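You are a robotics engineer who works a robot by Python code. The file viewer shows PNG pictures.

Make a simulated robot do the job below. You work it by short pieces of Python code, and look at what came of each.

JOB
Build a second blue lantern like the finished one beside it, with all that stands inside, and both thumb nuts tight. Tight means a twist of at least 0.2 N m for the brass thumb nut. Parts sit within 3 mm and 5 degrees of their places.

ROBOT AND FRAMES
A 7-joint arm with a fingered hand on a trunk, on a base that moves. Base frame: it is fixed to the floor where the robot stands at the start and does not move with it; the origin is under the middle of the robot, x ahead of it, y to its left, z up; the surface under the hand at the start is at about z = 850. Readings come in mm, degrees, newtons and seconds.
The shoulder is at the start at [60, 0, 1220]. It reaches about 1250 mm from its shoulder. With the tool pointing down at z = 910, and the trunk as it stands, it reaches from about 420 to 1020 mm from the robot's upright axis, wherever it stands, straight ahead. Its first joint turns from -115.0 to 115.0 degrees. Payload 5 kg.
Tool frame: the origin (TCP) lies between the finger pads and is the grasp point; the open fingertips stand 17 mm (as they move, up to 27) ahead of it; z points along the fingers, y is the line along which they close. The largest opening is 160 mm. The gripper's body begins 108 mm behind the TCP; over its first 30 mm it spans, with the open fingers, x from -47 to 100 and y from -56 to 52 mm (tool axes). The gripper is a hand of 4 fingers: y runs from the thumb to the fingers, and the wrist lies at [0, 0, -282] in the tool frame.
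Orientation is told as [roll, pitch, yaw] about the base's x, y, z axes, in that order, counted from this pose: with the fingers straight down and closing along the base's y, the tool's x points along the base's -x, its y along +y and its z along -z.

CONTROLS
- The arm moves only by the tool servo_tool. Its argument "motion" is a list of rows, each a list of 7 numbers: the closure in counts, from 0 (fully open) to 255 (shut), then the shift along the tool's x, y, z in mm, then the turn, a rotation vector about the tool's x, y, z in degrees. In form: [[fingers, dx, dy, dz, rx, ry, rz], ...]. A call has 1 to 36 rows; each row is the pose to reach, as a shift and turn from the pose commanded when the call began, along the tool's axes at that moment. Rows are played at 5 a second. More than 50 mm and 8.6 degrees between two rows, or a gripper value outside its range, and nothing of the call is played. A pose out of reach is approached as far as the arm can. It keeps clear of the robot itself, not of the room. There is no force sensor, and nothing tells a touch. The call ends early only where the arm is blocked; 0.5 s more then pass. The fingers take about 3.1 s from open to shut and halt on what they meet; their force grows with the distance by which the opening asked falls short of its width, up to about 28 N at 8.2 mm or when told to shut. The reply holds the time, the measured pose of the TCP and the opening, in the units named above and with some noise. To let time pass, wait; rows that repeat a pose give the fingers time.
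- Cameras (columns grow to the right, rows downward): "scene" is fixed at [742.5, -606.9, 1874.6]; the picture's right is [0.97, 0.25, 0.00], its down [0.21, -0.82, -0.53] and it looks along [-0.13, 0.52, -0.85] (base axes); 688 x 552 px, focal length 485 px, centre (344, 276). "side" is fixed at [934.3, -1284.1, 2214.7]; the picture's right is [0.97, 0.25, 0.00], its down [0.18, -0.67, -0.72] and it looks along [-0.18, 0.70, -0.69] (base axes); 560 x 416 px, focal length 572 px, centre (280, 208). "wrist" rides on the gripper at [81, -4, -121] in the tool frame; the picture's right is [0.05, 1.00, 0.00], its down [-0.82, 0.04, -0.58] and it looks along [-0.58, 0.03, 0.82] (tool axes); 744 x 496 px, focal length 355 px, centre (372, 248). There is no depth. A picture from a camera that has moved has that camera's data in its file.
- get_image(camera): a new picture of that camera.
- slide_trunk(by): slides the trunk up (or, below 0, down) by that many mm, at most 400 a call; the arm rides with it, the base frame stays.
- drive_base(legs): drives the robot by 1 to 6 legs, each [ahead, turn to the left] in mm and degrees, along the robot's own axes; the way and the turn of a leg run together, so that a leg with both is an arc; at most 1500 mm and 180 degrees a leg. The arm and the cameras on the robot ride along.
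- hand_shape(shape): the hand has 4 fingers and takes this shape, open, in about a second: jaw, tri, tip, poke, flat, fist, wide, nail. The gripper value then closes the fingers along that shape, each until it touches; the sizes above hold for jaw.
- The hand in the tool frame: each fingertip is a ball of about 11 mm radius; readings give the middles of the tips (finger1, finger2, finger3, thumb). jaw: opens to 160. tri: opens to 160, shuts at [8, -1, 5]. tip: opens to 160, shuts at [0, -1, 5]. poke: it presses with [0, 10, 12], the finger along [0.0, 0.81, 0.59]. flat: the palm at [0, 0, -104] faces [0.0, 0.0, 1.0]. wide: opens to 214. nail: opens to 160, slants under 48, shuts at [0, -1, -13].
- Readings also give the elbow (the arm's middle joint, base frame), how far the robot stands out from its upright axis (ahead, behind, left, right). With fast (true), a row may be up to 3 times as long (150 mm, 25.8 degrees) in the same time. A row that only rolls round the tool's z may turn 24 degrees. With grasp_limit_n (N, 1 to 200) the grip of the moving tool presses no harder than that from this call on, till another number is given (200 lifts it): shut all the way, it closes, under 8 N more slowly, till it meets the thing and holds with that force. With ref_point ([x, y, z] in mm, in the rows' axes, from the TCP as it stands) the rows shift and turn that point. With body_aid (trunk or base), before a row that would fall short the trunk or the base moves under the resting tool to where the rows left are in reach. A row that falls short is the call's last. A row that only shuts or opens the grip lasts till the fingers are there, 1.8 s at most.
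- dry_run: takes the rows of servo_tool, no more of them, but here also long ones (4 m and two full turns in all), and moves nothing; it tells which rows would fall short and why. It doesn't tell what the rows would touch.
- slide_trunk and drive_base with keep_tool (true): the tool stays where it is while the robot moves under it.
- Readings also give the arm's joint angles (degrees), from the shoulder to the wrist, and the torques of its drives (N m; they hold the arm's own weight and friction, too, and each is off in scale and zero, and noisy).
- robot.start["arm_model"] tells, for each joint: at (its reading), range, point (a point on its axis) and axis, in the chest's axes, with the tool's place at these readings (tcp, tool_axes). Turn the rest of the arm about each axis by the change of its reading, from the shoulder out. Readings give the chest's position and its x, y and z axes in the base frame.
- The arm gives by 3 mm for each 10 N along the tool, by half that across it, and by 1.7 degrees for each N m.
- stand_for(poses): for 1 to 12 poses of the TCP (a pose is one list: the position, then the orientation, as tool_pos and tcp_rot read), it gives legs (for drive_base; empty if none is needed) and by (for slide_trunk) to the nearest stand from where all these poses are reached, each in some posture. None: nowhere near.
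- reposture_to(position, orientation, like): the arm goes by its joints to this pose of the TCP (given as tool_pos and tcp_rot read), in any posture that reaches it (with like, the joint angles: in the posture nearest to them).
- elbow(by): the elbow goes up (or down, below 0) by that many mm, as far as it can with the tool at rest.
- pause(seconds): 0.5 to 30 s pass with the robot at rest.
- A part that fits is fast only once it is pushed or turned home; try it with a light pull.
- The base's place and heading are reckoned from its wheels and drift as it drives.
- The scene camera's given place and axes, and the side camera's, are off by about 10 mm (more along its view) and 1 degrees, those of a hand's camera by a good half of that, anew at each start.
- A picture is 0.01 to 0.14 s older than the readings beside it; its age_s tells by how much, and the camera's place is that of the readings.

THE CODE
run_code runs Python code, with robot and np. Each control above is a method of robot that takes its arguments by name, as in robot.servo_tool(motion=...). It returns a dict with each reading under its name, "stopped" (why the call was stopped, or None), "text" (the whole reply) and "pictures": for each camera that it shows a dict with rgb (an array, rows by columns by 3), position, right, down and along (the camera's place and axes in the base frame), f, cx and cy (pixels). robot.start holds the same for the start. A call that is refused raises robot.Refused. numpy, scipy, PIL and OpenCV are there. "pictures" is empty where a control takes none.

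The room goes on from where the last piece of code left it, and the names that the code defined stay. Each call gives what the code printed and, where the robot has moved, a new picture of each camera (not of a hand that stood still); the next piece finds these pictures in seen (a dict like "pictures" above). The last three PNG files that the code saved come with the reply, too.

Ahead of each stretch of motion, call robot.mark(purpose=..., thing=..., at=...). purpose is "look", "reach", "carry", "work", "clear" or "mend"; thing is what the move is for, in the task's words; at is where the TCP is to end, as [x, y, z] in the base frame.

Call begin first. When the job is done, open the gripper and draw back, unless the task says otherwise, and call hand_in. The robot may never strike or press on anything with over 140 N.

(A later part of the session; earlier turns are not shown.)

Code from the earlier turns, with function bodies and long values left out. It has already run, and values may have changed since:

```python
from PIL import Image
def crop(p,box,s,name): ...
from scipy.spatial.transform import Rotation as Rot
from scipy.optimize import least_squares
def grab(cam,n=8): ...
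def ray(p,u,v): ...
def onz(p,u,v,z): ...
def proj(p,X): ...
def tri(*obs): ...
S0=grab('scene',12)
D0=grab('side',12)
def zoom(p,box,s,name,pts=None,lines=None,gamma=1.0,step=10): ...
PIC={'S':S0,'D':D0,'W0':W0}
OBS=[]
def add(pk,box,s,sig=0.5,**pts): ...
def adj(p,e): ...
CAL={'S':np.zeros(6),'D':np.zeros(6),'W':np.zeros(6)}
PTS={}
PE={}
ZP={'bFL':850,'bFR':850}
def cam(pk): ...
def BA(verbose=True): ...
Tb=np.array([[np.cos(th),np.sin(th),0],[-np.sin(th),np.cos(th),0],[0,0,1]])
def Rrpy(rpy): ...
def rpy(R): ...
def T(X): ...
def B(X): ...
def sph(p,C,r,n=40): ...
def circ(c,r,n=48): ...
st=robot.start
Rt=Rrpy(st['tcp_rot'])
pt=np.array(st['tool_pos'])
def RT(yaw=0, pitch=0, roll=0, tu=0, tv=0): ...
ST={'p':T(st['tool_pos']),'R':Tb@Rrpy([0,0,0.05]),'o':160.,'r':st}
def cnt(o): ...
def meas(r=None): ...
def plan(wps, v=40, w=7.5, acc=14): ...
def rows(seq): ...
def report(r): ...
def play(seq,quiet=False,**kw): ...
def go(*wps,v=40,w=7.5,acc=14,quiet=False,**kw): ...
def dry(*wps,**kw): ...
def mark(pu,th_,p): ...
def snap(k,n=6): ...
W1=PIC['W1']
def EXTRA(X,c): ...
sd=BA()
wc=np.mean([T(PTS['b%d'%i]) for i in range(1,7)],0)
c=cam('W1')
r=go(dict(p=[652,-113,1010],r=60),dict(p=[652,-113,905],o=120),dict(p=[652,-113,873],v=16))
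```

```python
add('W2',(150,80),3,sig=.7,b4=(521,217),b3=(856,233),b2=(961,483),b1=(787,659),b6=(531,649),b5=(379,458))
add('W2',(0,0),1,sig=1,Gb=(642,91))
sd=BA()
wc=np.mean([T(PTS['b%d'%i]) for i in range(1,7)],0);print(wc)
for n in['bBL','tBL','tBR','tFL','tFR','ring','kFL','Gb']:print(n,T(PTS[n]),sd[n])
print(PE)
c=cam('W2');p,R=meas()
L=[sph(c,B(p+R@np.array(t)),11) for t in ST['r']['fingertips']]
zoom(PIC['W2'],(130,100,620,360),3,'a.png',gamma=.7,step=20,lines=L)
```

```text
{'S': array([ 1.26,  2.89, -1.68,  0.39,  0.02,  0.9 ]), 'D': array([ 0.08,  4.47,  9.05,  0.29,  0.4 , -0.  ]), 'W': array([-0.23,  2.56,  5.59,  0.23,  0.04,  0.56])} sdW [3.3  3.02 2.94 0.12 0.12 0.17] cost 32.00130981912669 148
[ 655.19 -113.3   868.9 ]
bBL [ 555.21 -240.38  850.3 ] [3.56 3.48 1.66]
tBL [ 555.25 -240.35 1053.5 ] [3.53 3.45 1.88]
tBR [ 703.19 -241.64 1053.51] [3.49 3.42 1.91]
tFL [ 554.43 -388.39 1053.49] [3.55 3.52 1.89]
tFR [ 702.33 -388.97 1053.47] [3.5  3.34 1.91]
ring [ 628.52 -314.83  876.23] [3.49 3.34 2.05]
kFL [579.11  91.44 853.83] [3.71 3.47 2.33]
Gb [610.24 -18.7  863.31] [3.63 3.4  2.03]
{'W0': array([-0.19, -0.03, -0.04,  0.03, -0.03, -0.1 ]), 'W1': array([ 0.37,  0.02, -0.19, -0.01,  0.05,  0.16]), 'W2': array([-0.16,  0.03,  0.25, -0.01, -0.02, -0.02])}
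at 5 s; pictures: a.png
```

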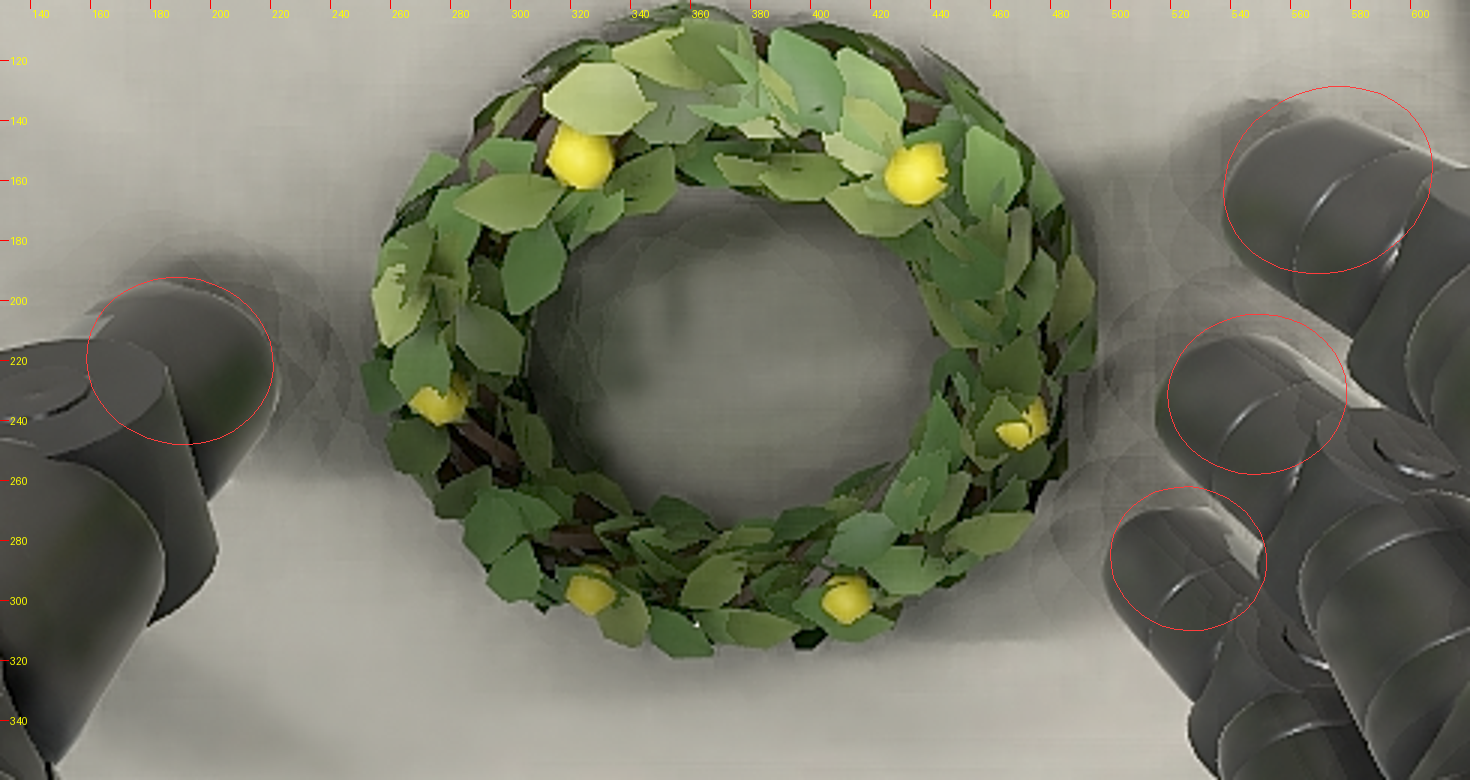

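```python
r=go(dict(p=[654,-113,869.3],o=108))
r=play([(ST['p'],ST['R'],70)]*2,grasp_limit_n=12);print(r['fingertips'])
snap('W3')
zoom(PIC['W3'],(150,80,600,400),3,'a.png',gamma=.8,step=20)
```

```text
t 6.8 pos [ 654.07 -113.53  869.1 ] err [ 0.07 -0.53 -0.2 ] rerr [0.01 0.1  0.2 ] open 107.3 stopped None
   q [-0.5, 44.2, 12.0, 112.0, -19.6, 25.8, -73.7] tau [1.0, -46.53, 0.7, -10.98, -0.21, 0.39, 0.21]
t 8.3 pos [ 654.01 -113.4   869.3 ] err [ 0.01 -0.4   0.  ] rerr [0.11 0.08 0.2 ] open 88.7 stopped None
   q [-0.4, 44.2, 12.1, 112.0, -19.6, 25.8, -73.8] tau [1.56, -46.54, 0.06, -12.2, -0.24, 0.38, 0.07]
[[29.9, 52.1, 7.1], [-0.4, 57.0, 6.4], [-30.5, 48.9, 5.9], [0.3, -59.0, 3.6]]
at 8 s; pictures: scene, wrist, side, a.png
```

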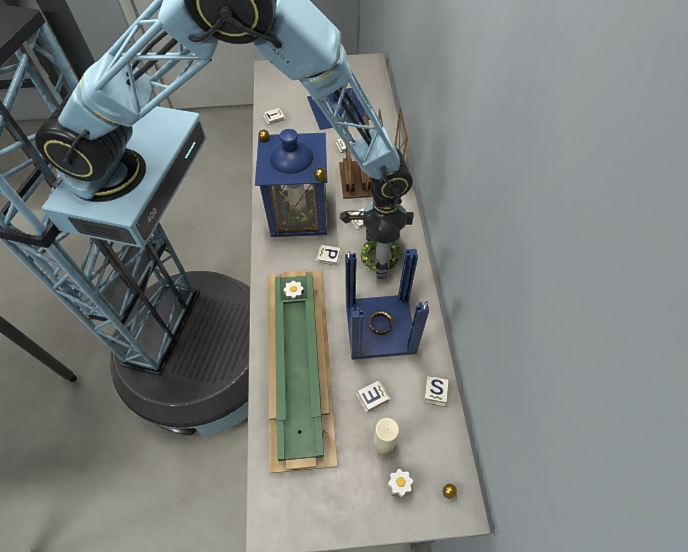

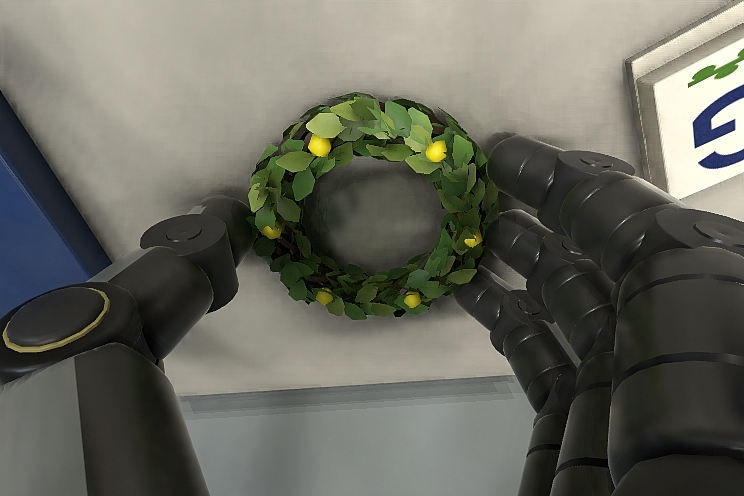

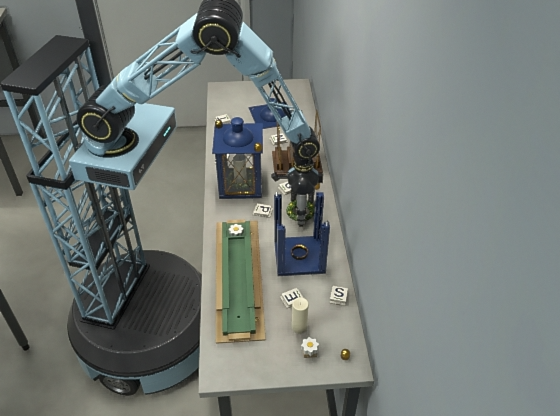

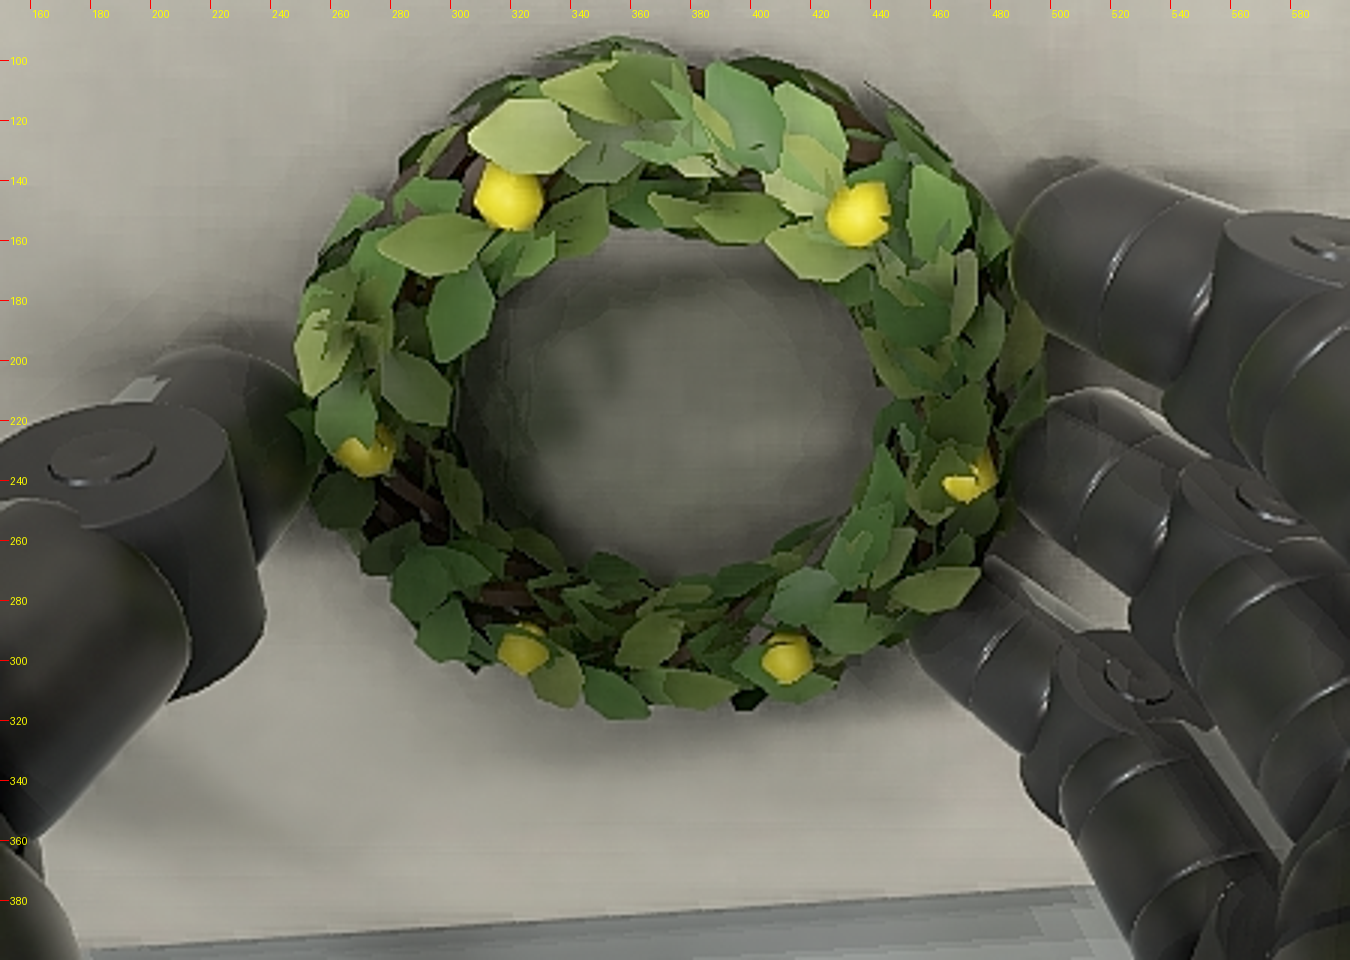

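```python
S3=grab('scene');D3=grab('side');p,R=meas();tp=np.array(ST['r']['fingertips'])
def cat(ims,name):
    im=Image.new('RGB',(sum(a.width for a in ims),max(a.height for a in ims)));x=0
    for a in ims:im.paste(a,(x,0));x+=a.width
    im.save(name)
th3=B(p+R@tp[3]);th0=pt+Rt@np.array(st['fingertips'][3]);f0=pt+Rt@np.array(st['fingertips'][2]);f02=pt+Rt@np.array(st['fingertips'][1])
S=cam('S');D=cam('D')
cat([zoom(S3,(360,240,400,300),12,None,gamma=.7,lines=[sph(S,th3,11)]),zoom(S0,(325,15,385,90),10,None,gamma=.7,lines=[sph(S,x,11) for x in(th0,f0,f02)]),zoom(D0,(262,45,305,95),12,None,gamma=.7,lines=[sph(D,x,11) for x in(th0,f0,f02)])],'a.png')
```

```text
at 8 s; pictures: a.png
```

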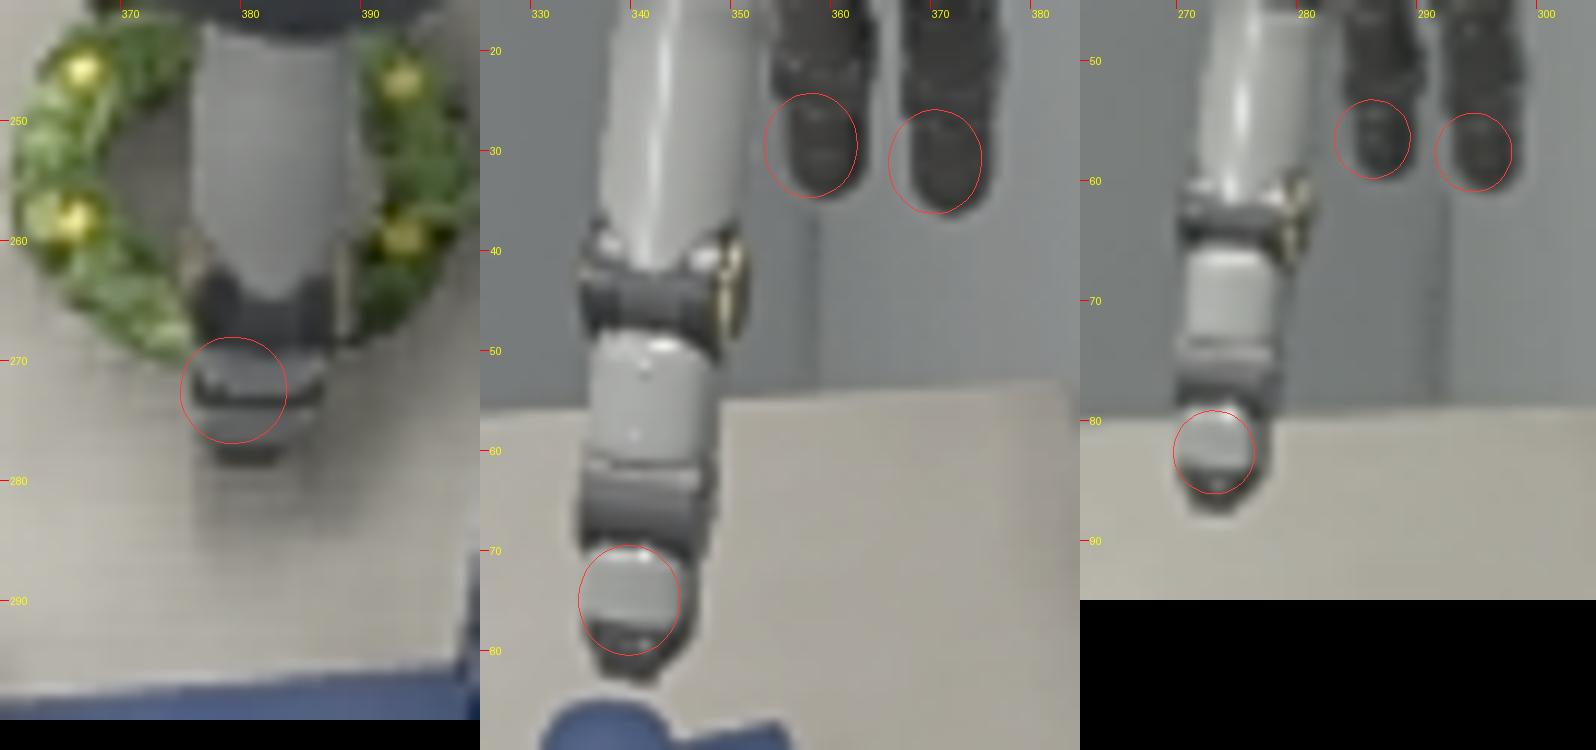

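```python
PIC['S3']=S3
KN=[('S',th3,360+246/12,240+400/12,.35,2),('S',th0,325+(638-480)/10,15+610/10,.4,2),('S',f02,325+(826-480)/10,15+152/10,.4,1),('S',f0,325+(951-480)/10,15+168/10,.4,1),
('D',th0,262+(1222-1080)/12,45+460/12,.35,2),('D',f02,262+(1386-1080)/12,45+143/12,.35,1),('D',f0,262+(1485-1080)/12,45+157/12,.35,1)]
EX0=EXTRA
def EXTRA(X,c):
    r=EX0(X,c)
    for k,Xk,u,v,su,sv in KN:
        e=proj(adj(PIC[k],c[k[0]]),Xk)-[u,v];r+=[e[0]/su,e[1]/sv]
    return r
sd=BA()
wc=np.mean([T(PTS['b%d'%i]) for i in range(1,7)],0);print(wc)
for n in['bBL','tBL','tBR','tFL','tFR','ring','kFL','Gb']:print(n,T(PTS[n]),sd[n])
c=cam('W3');p,R=meas()
L=[sph(c,B(p+R@np.array(t)),11) for t in ST['r']['fingertips']]
zoom(PIC['W3'],(130,100,620,360),3,'a.png',gamma=.7,step=20,lines=L)
```

```text
{'S': array([ 0.63,  2.18, -2.5 ,  0.39, -0.07,  0.83]), 'D': array([ 0.73,  3.85,  8.24,  0.3 ,  0.31, -0.05]), 'W': array([0.35, 0.8 , 3.42, 0.27, 0.07, 0.47])} sdW [2.35 1.07 1.39 0.11 0.11 0.14] cost 33.975599978528315 162
[ 652.65 -112.35  869.37]
bBL [ 552.81 -239.72  850.8 ] [1.07 2.4  1.5 ]
tBL [ 552.9  -239.67 1054.12] [1.07 2.37 1.53]
tBR [ 700.97 -240.76 1054.13] [1.29 2.5  1.57]
tFL [ 552.42 -387.77 1054.11] [1.32 2.47 1.54]
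tFR [ 700.38 -388.13 1054.09] [1.36 2.44 1.57]
ring [ 626.32 -314.08  876.78] [1.13 2.31 1.87]
kFL [576.18  92.42 854.29] [0.88 2.3  2.03]
Gb [607.48 -17.73 863.83] [0.86 2.25 1.68]
at 8 s; pictures: a.png
```

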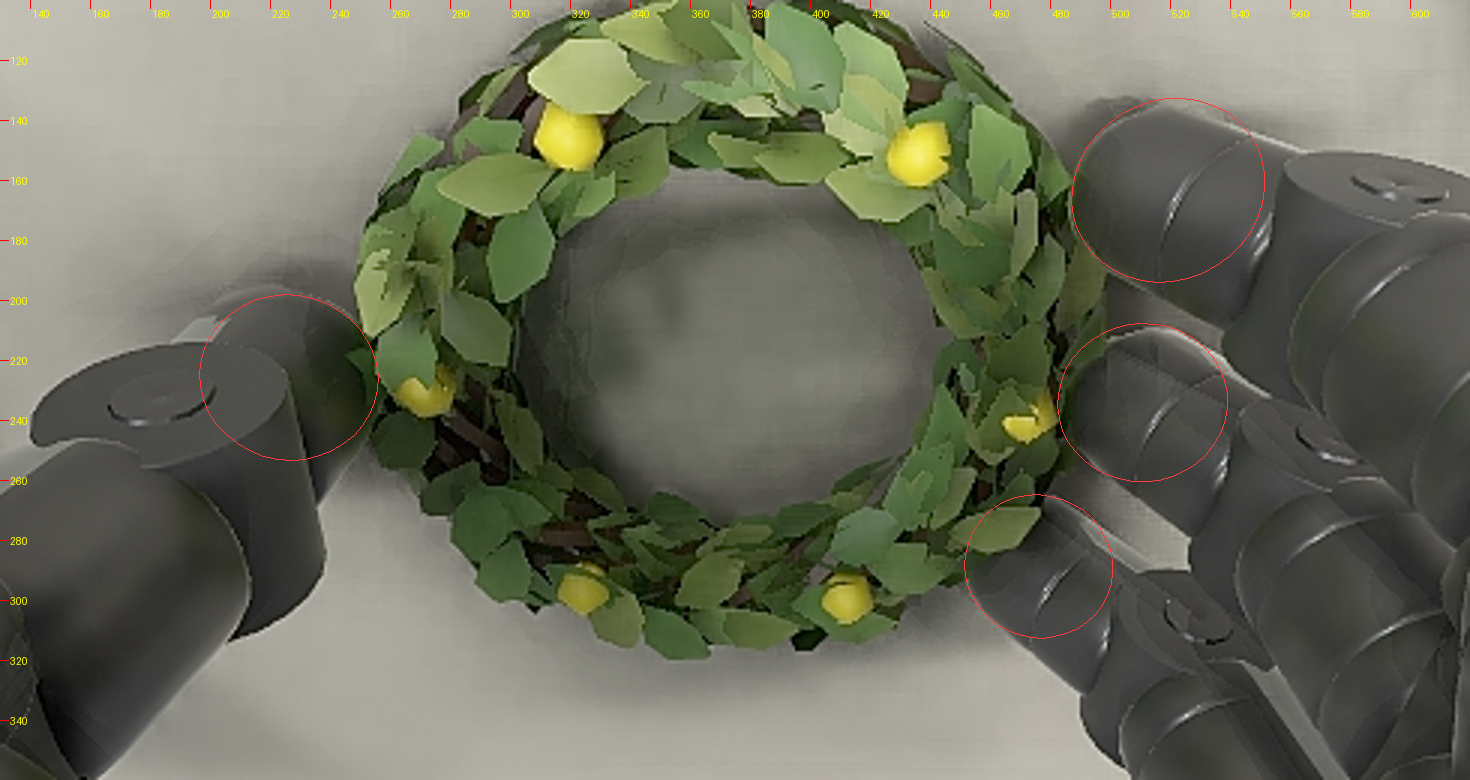

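```python
mark('carry','wreath',[627.5,-314,880])
r=go(dict(p=[654,-113,890],v=14),dict(p=[650,-118,1110],r=70),dict(p=[627.5,-314,1100],R=RT(-0.4),r=25),dict(p=[627.5,-314,1078]));snap('W4');print(r['fingertips'])
c=cam('W4')
zoom(PIC['W4'],(150,0,600,400),3,'a.png',gamma=.8,step=20,lines=[proj(c,circ(T(PTS['ring']),26))])
```

```text
t 11.7 pos [ 627.14 -314.62 1078.  ] err [-0.36 -0.62  0.  ] rerr [-0.2  0.1  0. ] open 86.8 stopped None
   q [22.5, 29.2, 18.4, 104.5, -12.2, 48.2, -106.7] tau [1.36, -42.21, 0.39, -15.78, -0.41, 0.31, 0.18]
[[29.9, 52.1, 7.1], [-0.7, 57.0, 6.5], [-29.8, 45.7, 5.3], [0.3, -59.0, 3.6]]
at 12 s; pictures: scene, wrist, side, a.png
```

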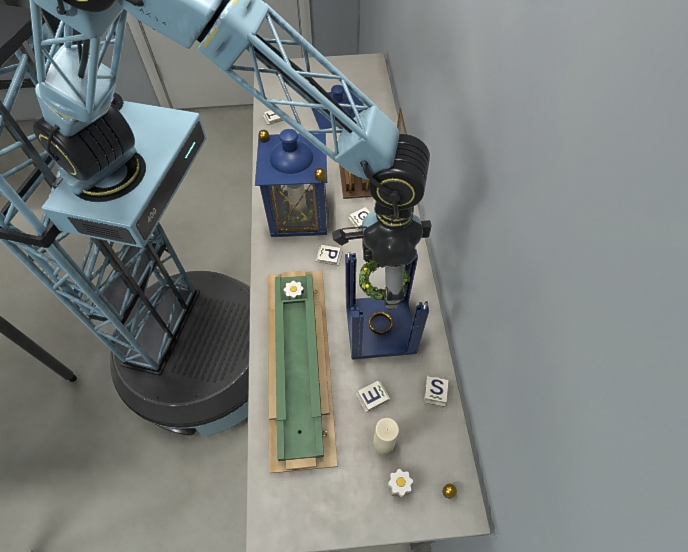

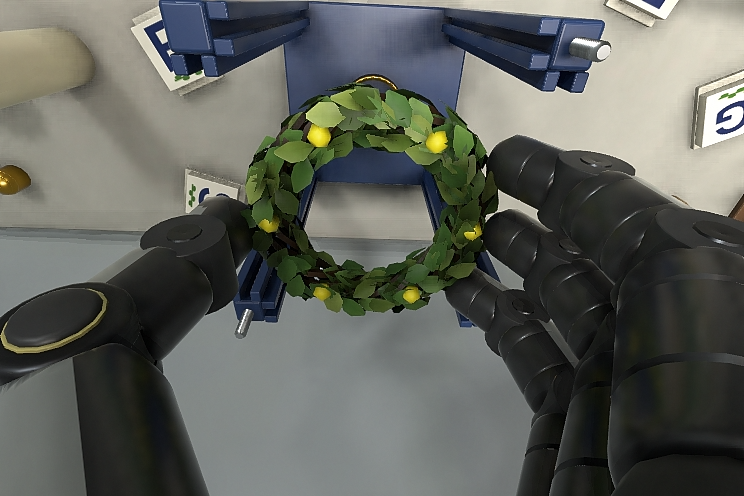

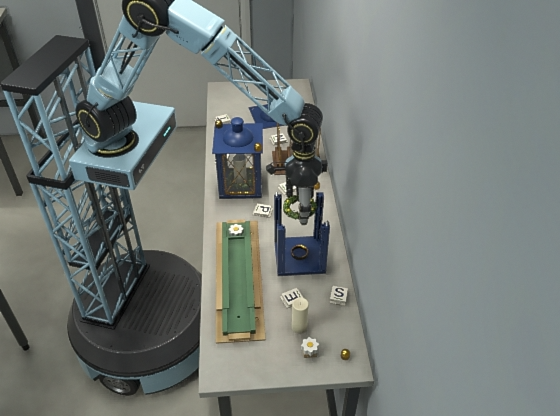

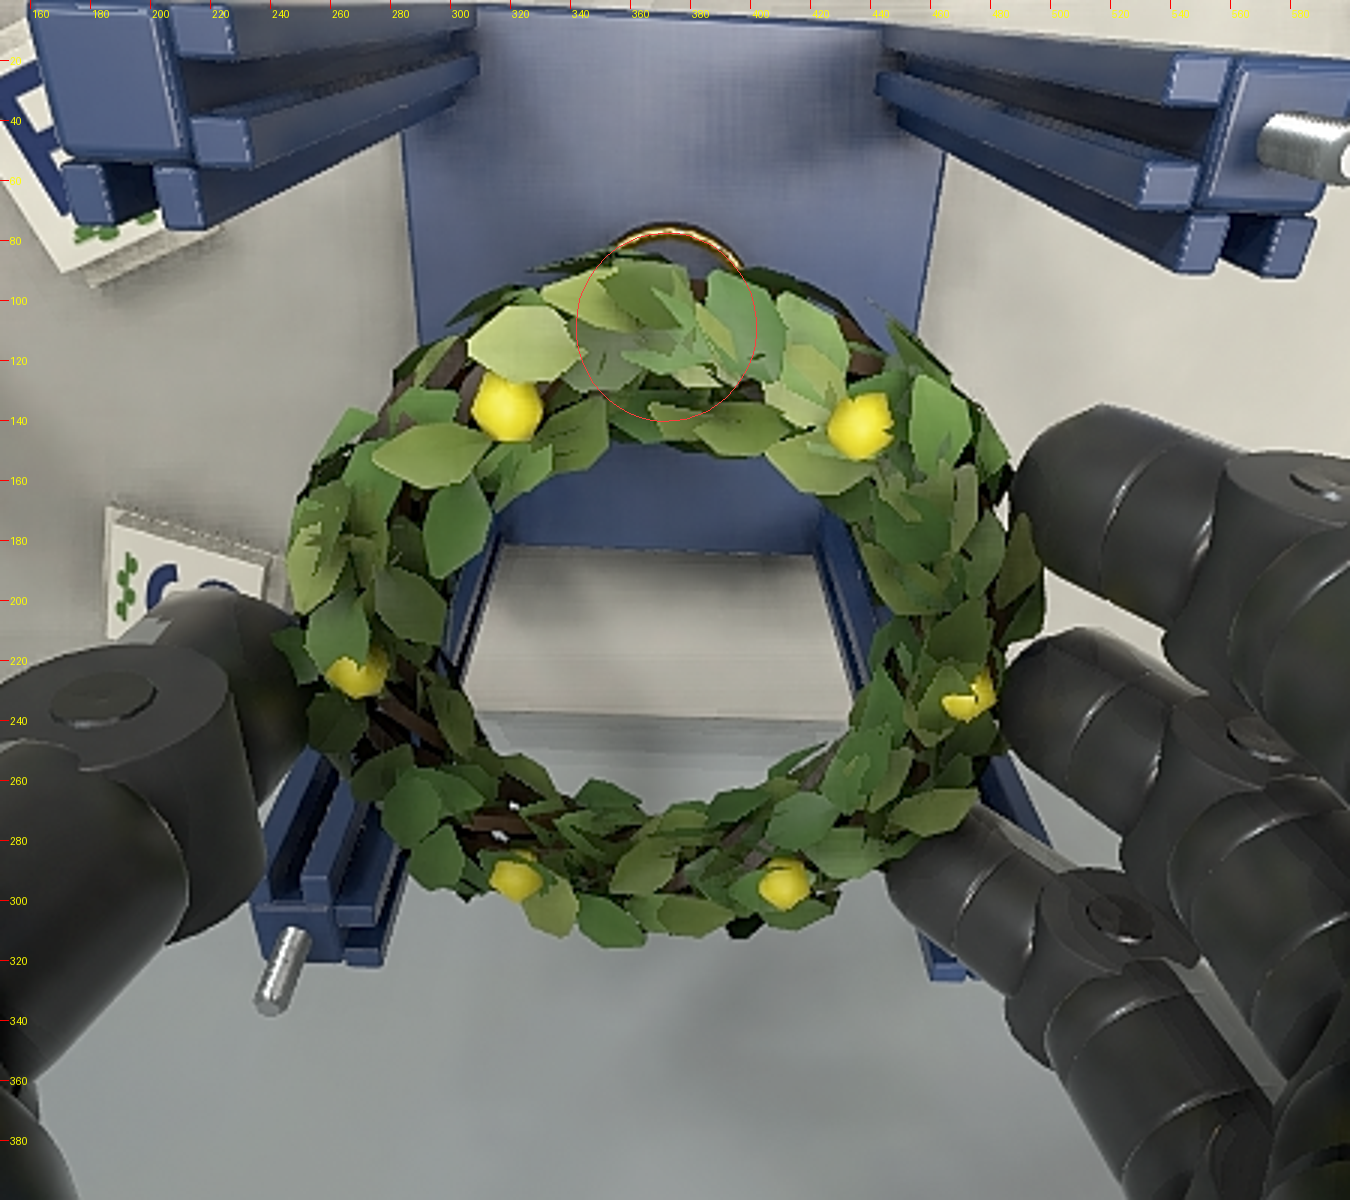

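```python
W4=PIC['W4']
zoom(W4,(150,0,250,90),10,'a.png',gamma=.7)
zoom(W4,(525,5,625,105),10,'b.png',gamma=.7)
cat([zoom(W4,(222,280,292,345),10,None,gamma=.6),zoom(W4,(440,290,490,340),10,None,gamma=.6)],'c.png')
bp=np.array([T(PTS['b%d'%i]) for i in range(1,7)]);bl=bp-bp.mean(0)
rad=np.mean(np.linalg.norm(bl[:,:2],axis=1));print(rad)
a0=np.radians(21.5+60*np.arange(6));bl=np.c_[rad*np.cos(a0),rad*np.sin(a0),np.zeros(6)]
def wreathpose(k,px):
    c=cam(k);p,R=PIC[k]['pose']
    f=lambda x:(proj(c,(Rot.from_rotvec(np.radians(x[3:])).apply(bl)+x[:3])@Tb)-px).ravel()
    s=least_squares(f,np.r_[p,0,0,8.]);print(k,'wreath',s.x,'rel',s.x[:3]-p,'res',np.abs(s.fun).max());return s.x
wreathpose('W3',np.array([(787,658),(967,478),(858,213),(508,198),(366,449),(522,649)])/3+[150,80])
wreathpose('W4',np.array([(784,884),(969,694),(860,425),(507,407),(356,670),(516,877)])/3+[150,0])
```

```text
39.628965322257024
W3 wreath [ 652.29 -113.85  869.74    0.55    0.04   -0.12] rel [-1.73 -0.45  0.44] res 0.8392774430396344
W4 wreath [ 620.47 -314.61 1078.86   -1.47   -0.51    7.18] rel [-6.67  0.    0.86] res 0.6223481088866265
at 12 s; pictures: a.png, b.png, c.png
```

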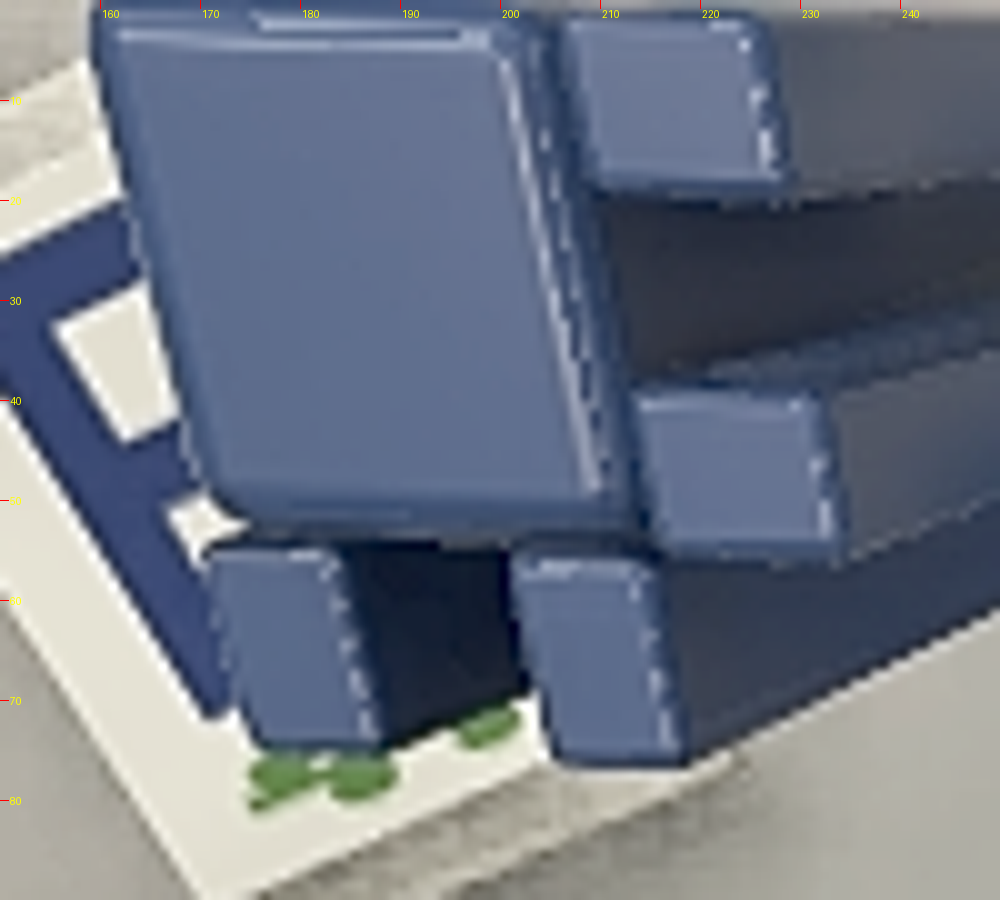

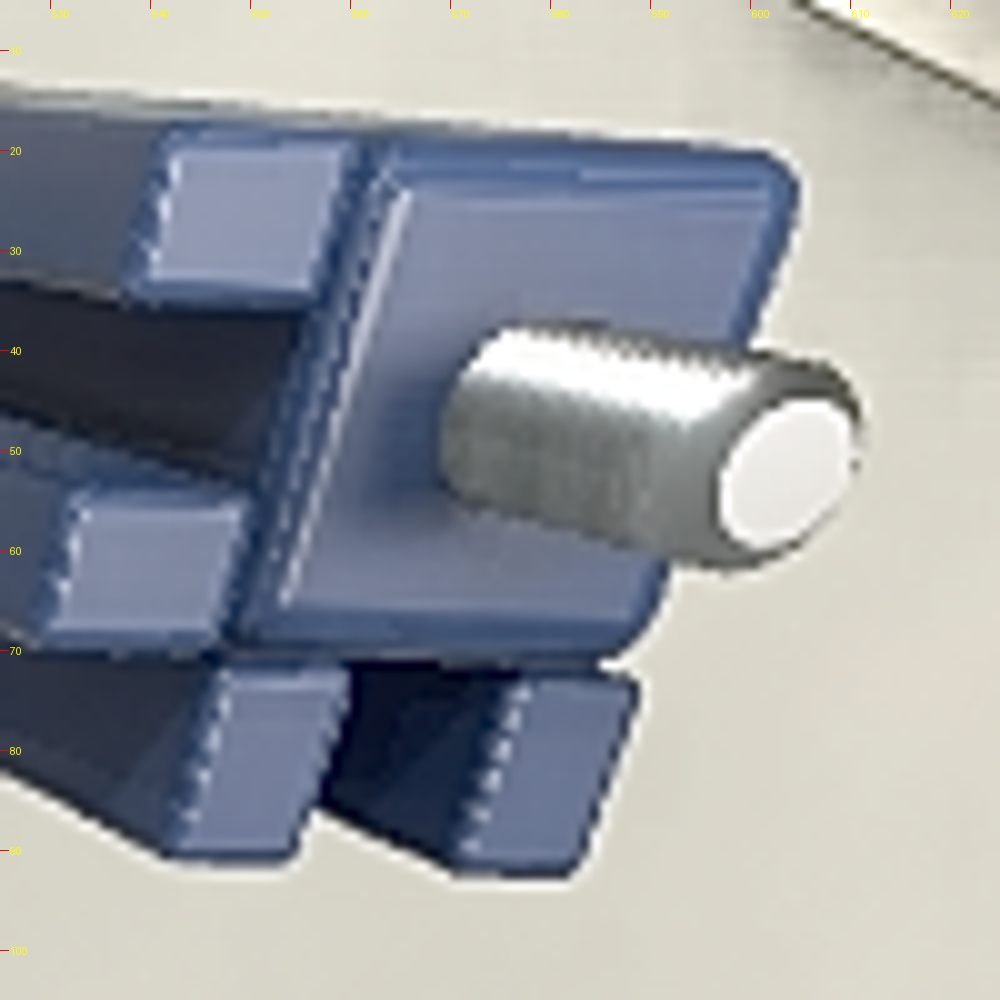

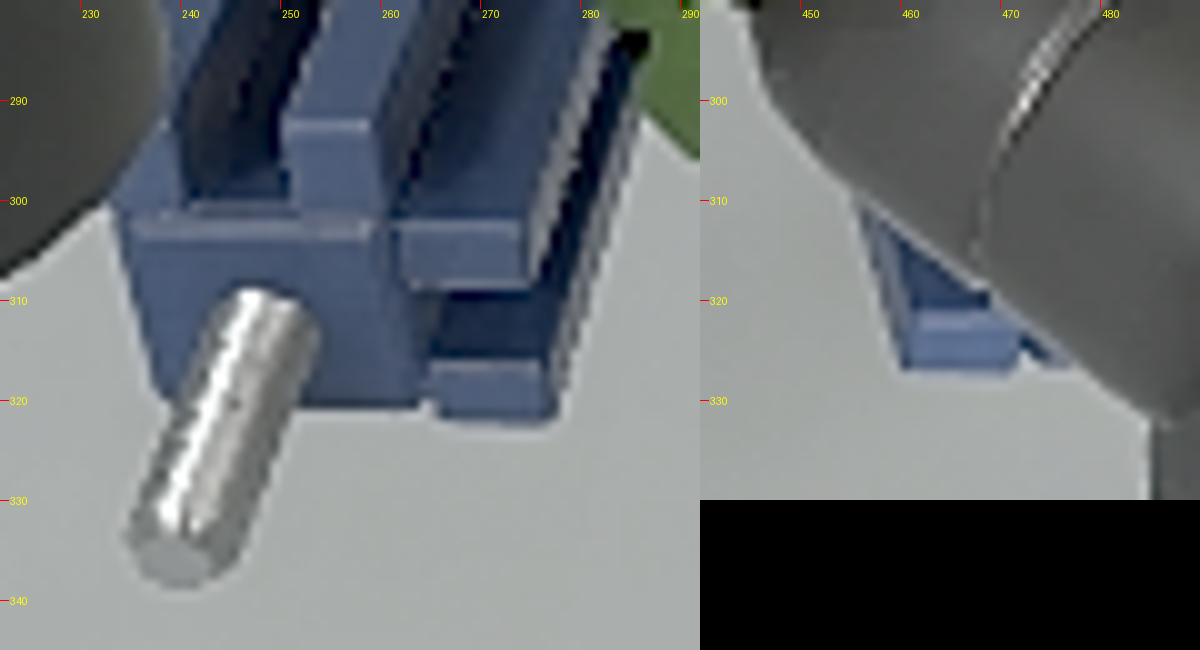

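```python
FP=np.array([626.7,-314,-.25,74,16,7,5,1054,850.5,14,876,861.])  # cu cv yaw H C Lp t ztop ztable studh zring zbase
def fpt(F,su,sv,a,b,z='top'):
    H,C,Lp,t=F[3:7];dd={'0':0,'t':t,'m':C/2,'ct':C-t,'c':C,'l':C+Lp,'H':H}
    zz={'top':F[7],'tab':F[8],'stud':F[7]+F[9],'ring':F[10],'base':F[11]}[z]
    x,y=su*(H-dd[a]),sv*(H-dd[b]);c_,s_=np.cos(np.radians(F[2])),np.sin(np.radians(F[2]))
    return np.array([F[0]+c_*x-s_*y,F[1]+s_*x+c_*y,zz])
CN={'FL':(-1,-1),'FR':(1,-1),'BL':(-1,1),'BR':(1,1)}
MODEL={'ring':(1,1,'H','H','ring')}
for k,s_ in CN.items():
    MODEL['t'+k]=s_+('0','0','top');MODEL['b'+k]=s_+('0','0','tab');MODEL['stud'+k]=s_+('m','m','stud')
    for a in('0','t','ct','c','l'):
        for b in('0','t','ct','c','l'):MODEL[f'{k}_{a}_{b}']=s_+(a,b,'top')
add('W4',(150,0),10,sig=.7,FL_0_l=(768,15),FL_t_l=(797,200),FL_ct_l=(828,385),FL_c_l=(851,563),FL_l_0=(247,752),FL_l_t=(392,755),FL_l_ct=(550,767),FL_l_c=(693,770))
add('W4',(525,5),10,sig=.7,tBL=(812,152),BL_0_l=(168,120),BL_t_l=(122,303),BL_ct_l=(68,487),BL_c_l=(24,650),BL_l_c=(160,866),BL_l_ct=(293,869),BL_l_t=(449,877),BL_l_0=(577,881),studBL=(787,472))
add('W4',(222,280),10,sig=.7,FR_0_l=(555,423),FR_t_l=(543,363),FR_ct_l=(530,290),FR_c_l=(521,222),FR_l_c=(372,120),FR_l_ct=(281,120),studFR=(180,563))
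add('W4',(440,290),10,sig=.7,BR_0_l=(204,372),BR_t_l=(214,314))
add('W1',(0,30),4,BL_l_0=(362,377),BL_l_t=(325,378),BL_l_ct=(283,384),BL_l_c=(250,387),BL_0_l=(98,216),BL_t_l=(116,258),studBL=(140,302))
add('W4',(0,0),1,sig=1.5,nut2=(11,180))
def BA(verbose=True):
    global FP
    names=sorted({o[1] for o in OBS if o[1] not in MODEL and sum(1 for q in OBS if q[1]==o[1])>1})
    mn=sorted({o[1] for o in OBS if o[1] in MODEL});alln=names+mn
    ob=[o for o in OBS if o[1] in alln]
    wk=sorted({o[0] for o in ob if o[0][0]=='W'})
    X0=[tri(*[(cam(o[0]),o[2],o[3]) for o in ob if o[1]==n])[0] for n in names]
    x0=np.r_[CAL['S'],CAL['D'],CAL['W'],np.zeros(6*len(wk)),FP,np.ravel(X0)]
    n1=18+6*len(wk);n0=n1+len(FP)
    grp={k:[o for o in ob if o[0]==k] for k in {o[0] for o in ob}}
    gi={k:([alln.index(o[1]) for o in g],np.array([o[2:4] for o in g]),np.array([o[4] for o in g])) for k,g in grp.items()}
    def XX(x):return np.r_[x[n0:].reshape(-1,3),np.array([fpt(x[n1:n0],*MODEL[m]) for m in mn])@Tb]
    def f(x):
        c={'S':x[:6],'D':x[6:12],'W':x[12:18]};X=XX(x);F=x[n1:n0];r=[]
        for k,(ii,uv,sg) in gi.items():
            p=adj(PIC[k],c[k[0]])
            if k in wk: j=wk.index(k);p=adj(p,x[18+6*j:24+6*j])
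            r.append(((proj(p,X[ii])-uv)/sg[:,None]).ravel())
        r.append(x[:6]/[8,8,14,.8,.8,.8]);r.append(x[6:12]/[8,8,14,.8,.8,.8]);r.append(x[12:18]/[4,4,7,.5,.5,.5])
        r.append((x[18:n1].reshape(-1,6)/[.3,.3,.3,.07,.07,.07]).ravel())
        r.append([(F[8]-850)/2,(F[11]-F[8]-10)/3])
        r.append(EXTRA(dict(zip(alln,X)),c,F))
        return np.concatenate(r)
    s=least_squares(f,x0,loss='soft_l1',f_scale=2,x_scale='jac');x=s.x
    CAL.update(S=x[:6],D=x[6:12],W=x[12:18]);PTS.update(zip(alln,XX(x)));FP=x[n1:n0]
    for j,k in enumerate(wk):PE[k]=x[18+6*j:24+6*j]
    sd=np.sqrt(np.diag(np.linalg.pinv(s.jac.T@s.jac)))
    if verbose:
        print(CAL,'sdW',sd[12:18],'cost',s.cost,len(s.fun)-len(x));print('FP',FP,'\nsd',sd[n1:n0])
        for o in ob:
            e=proj(cam(o[0]),PTS[o[1]])-o[2:4]
            if np.linalg.norm(e)>2.5*o[4]:print('  res',o[:2],e)
    return dict(zip(names,sd[n0:].reshape(-1,3)))
def EXTRA(X,c,F):
    r=[(X[a][2]-X['rA'][2])/.3 for a in('rB','rC')]+[(X['rA'][2]-F[8]-2)/1]
    for k,Xk,u,v,su,sv in KN:
        e=proj(adj(PIC[k],c[k[0]]),Xk)-[u,v];r+=[e[0]/su,e[1]/sv]
    return r
sd=BA();print(PE)
wreathpose('W4',np.array([(784,884),(969,694),(860,425),(507,407),(356,670),(516,877)])/3+[150,0])
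c=cam('W1');print([T(onz(c,x/4,30+y/4,z)) for z in(858,860,862) for x,y in[(820,57),(980,570)]])
```

```text
{'S': array([-2.44, -0.14, -4.75,  0.24,  0.05,  0.9 ]), 'D': array([-3.49,  0.18,  4.98,  0.18,  0.42,  0.  ]), 'W': array([-1.71,  0.87,  3.76,  0.24,  0.06,  0.65])} sdW [2.24 1.03 1.34 0.07 0.09 0.1 ] cost 61.38870311149527 232
FP [ 625.69 -315.1    -0.34   74.29   15.61    6.96    4.96 1055.75  851.39   17.37  877.39  861.39] 
sd [0.72 2.18 0.11 0.18 0.13 0.1  0.1  1.56 1.62 0.24 1.78 3.41]
  res ('S', 'p1n') [-0.02  1.44]
  res ('W1', 'tBL') [-1.14 -0.96]
  res ('W4', 'tBL') [2.09 0.58]
  res ('W1', 'BL_t_l') [1.37 0.03]
{'W0': array([-0.21,  0.04, -0.06,  0.  , -0.08, -0.15]), 'W1': array([ 0.21, -0.04, -0.42, -0.  ,  0.09,  0.14]), 'W2': array([ 0.08, -0.05,  0.07, -0.  ,  0.01, -0.02]), 'W4': array([-0.08,  0.06,  0.41,  0.  , -0.02,  0.03])}
W4 wreath [ 621.16 -316.76 1078.35   -1.37   -0.53    6.99] rel [-5.98 -2.15  0.35] res 0.6223502527566325
[array([ 552.89, -243.21,  858.  ]), array([ 686.45, -245.04,  858.  ]), array([ 552.8, -242.4,  860. ]), array([ 685.69, -244.22,  860.  ]), array([ 552.71, -241.59,  862.  ]), array([ 684.93, -243.4 ,  862.  ])]
at 12 s; pictures: none, as the robot has not moved
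```

```python
r=go(dict(p=[631.6,-312.5,1055],r=15),dict(p=[631.6,-312.5,896],v=28));snap('W5');print(r['fingertips'])
c=cam('W5')
zoom(PIC['W5'],(150,40,600,400),3,'a.png',gamma=.8,step=20,lines=[proj(c,circ(T(PTS['ring']),r_)) for r_ in (24,27.5)])
```

```text
t 14.0 pos [ 630.79 -312.91  895.4 ] err [-0.81 -0.41 -0.6 ] rerr [-0.3  0.1 -0.1] open 86.2 stopped None
   q [18.2, 44.3, 13.4, 106.3, -18.6, 31.5, -101.1] tau [0.42, -46.95, -0.03, -13.45, -0.34, 0.28, 0.16]
[[29.5, 51.4, 5.7], [-0.7, 57.0, 6.5], [-30.0, 45.8, 7.7], [0.3, -59.0, 3.6]]
at 14 s; pictures: scene, wrist, side, a.png
```

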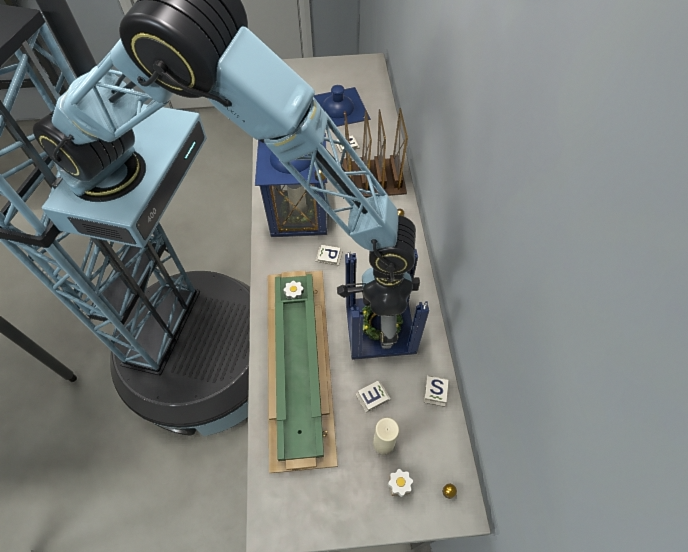

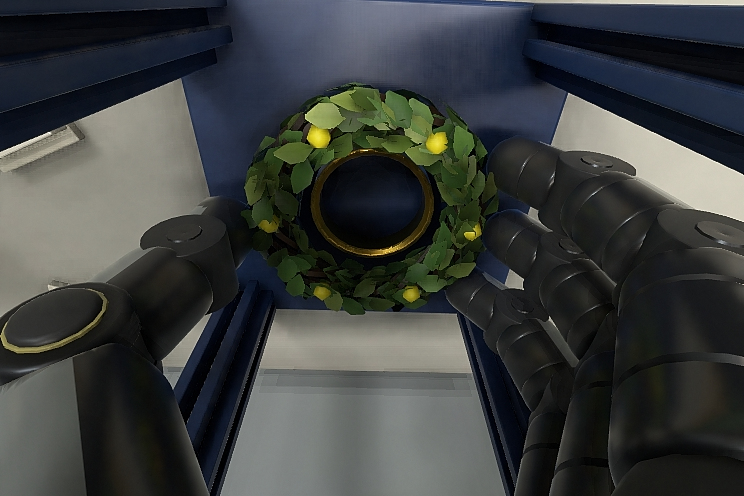

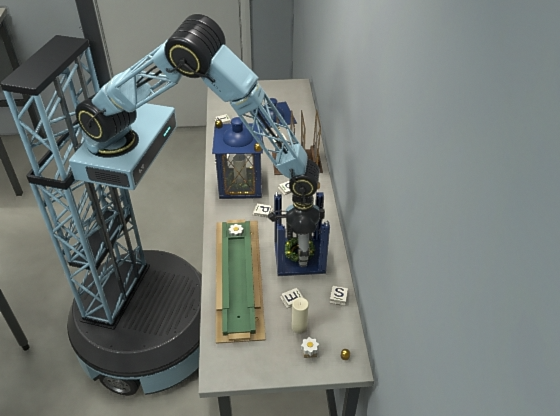

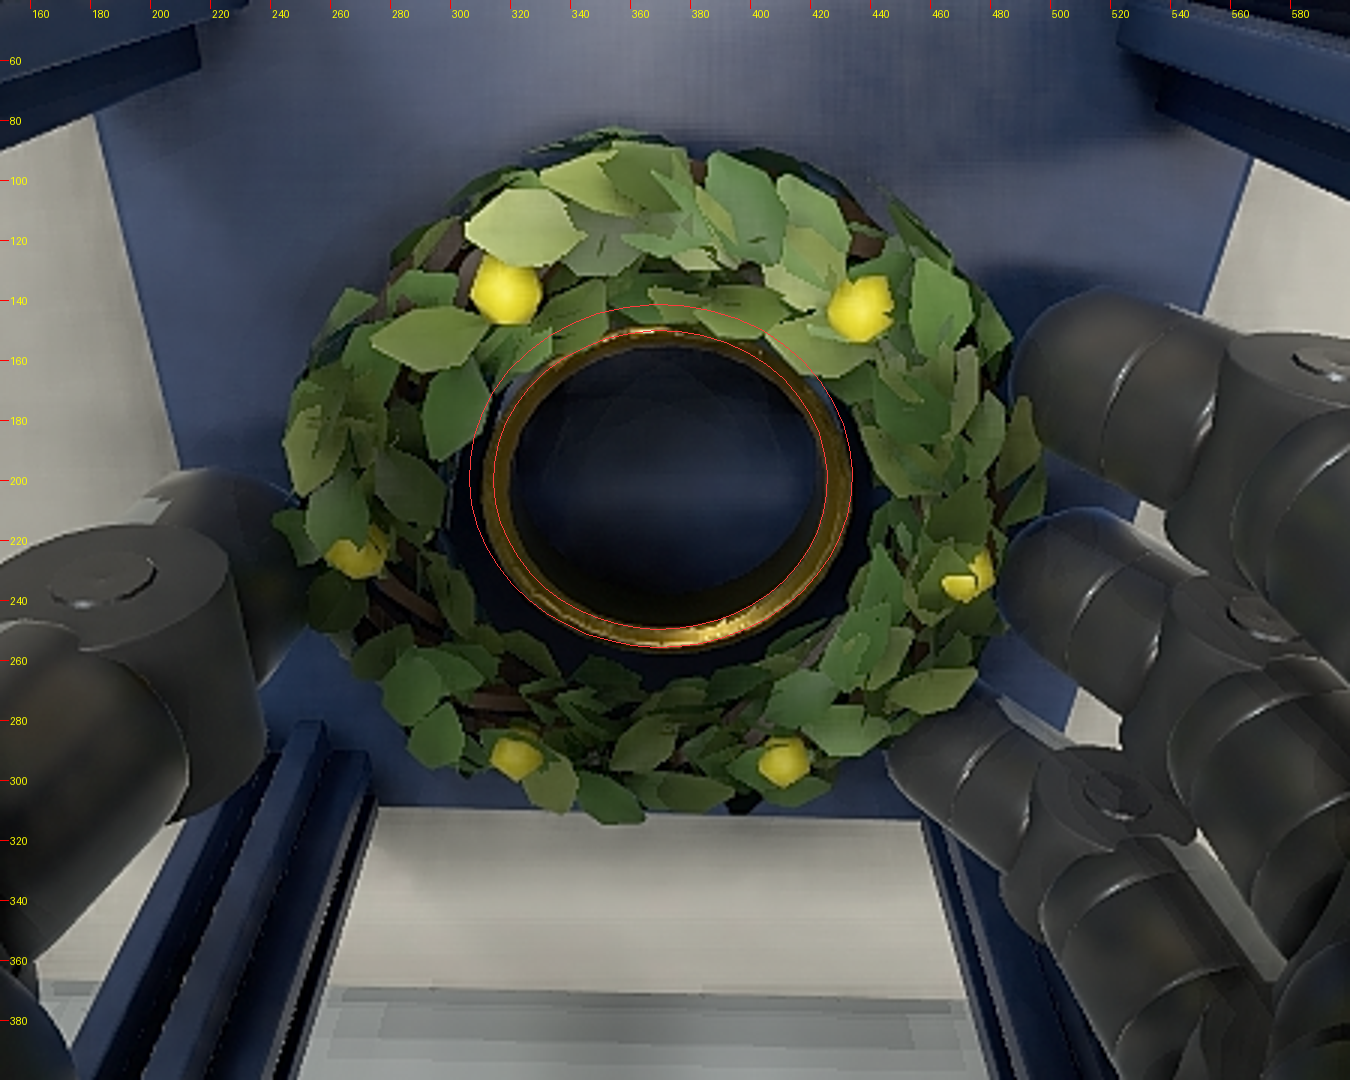

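```python
wp_=wreathpose('W5',np.array([(784,761),(967,574),(860,307),(506,289),(356,550),(516,757)])/3+[150,40])
c=cam('W5')
for z in(875,877.4):
    Q=np.array([T(onz(c,150+x/3,40+y/3,z)) for x,y in[(497,480),(835,482),(665,638),(665,337),(545,588),(785,590),(550,378),(790,380)]])
    s=least_squares(lambda x:np.linalg.norm(Q[:,:2]-x[:2],axis=1)-x[2],[626,-315,25]);print(z,s.x,s.fun)
print([T(onz(c,150+x/3,40+y/3,863.4)) for x,y in[(378,806),(921,821),(95,115),(178,468),(1252,158),(1213,290)]])
```

```text
W5 wreath [ 625.52 -314.4   896.43   -1.6     0.09    6.96] rel [-5.27 -1.49  1.03] res 0.6145425755004226
875 [ 627.92 -314.16   24.75] [ 0.17 -0.03  0.39 -0.2  -0.26 -0.34 -0.06  0.32]
877.4 [ 626.63 -314.22   24.32] [ 0.16 -0.03  0.39 -0.2  -0.25 -0.34 -0.06  0.31]
[array([ 703.71, -368.04,  863.4 ]), array([ 704.33, -260.91,  863.4 ]), array([ 580.63, -389.81,  863.4 ]), array([ 631.19, -390.55,  863.4 ]), array([ 580.58, -238.22,  863.4 ]), array([ 598.06, -237.63,  863.4 ])]
at 14 s; pictures: none, as the robot has not moved
```

```python
r=go(dict(p=[632.4,-312.3,883.2],v=10))
mark('clear','wreath',[628,-314,1100])
r=play([(ST['p'],ST['R'],108)]*2);print(r['fingertips']);snap('W6')
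c=cam('W6')
zoom(PIC['W6'],(150,40,600,400),3,'a.png',gamma=.8,step=20)
```

```text
t 14.5 pos [ 632.34 -313.02  886.4 ] err [-0.06 -0.72  3.2 ] rerr [-0.3  0.1  0. ] open 86.1 stopped None
   q [18.1, 45.3, 13.2, 105.9, -18.9, 30.9, -100.9] tau [0.48, -43.52, -0.37, -10.9, -0.24, 0.2, 0.25]
t 16.4 pos [ 632.07 -311.35  881.6 ] err [-0.33  0.95 -1.6 ] rerr [0.1 0.1 0.1] open 117.3 stopped None
   q [18.3, 45.6, 13.4, 105.9, -18.8, 30.8, -101.1] tau [2.45, -49.11, -1.23, -13.25, -0.68, 0.22, 0.26]
[[29.3, 68.9, 5.5], [0.2, 69.2, 5.8], [-29.6, 68.7, 5.9], [-0.2, -69.5, 3.8]]
at 16 s; pictures: scene, wrist, side, a.png
```

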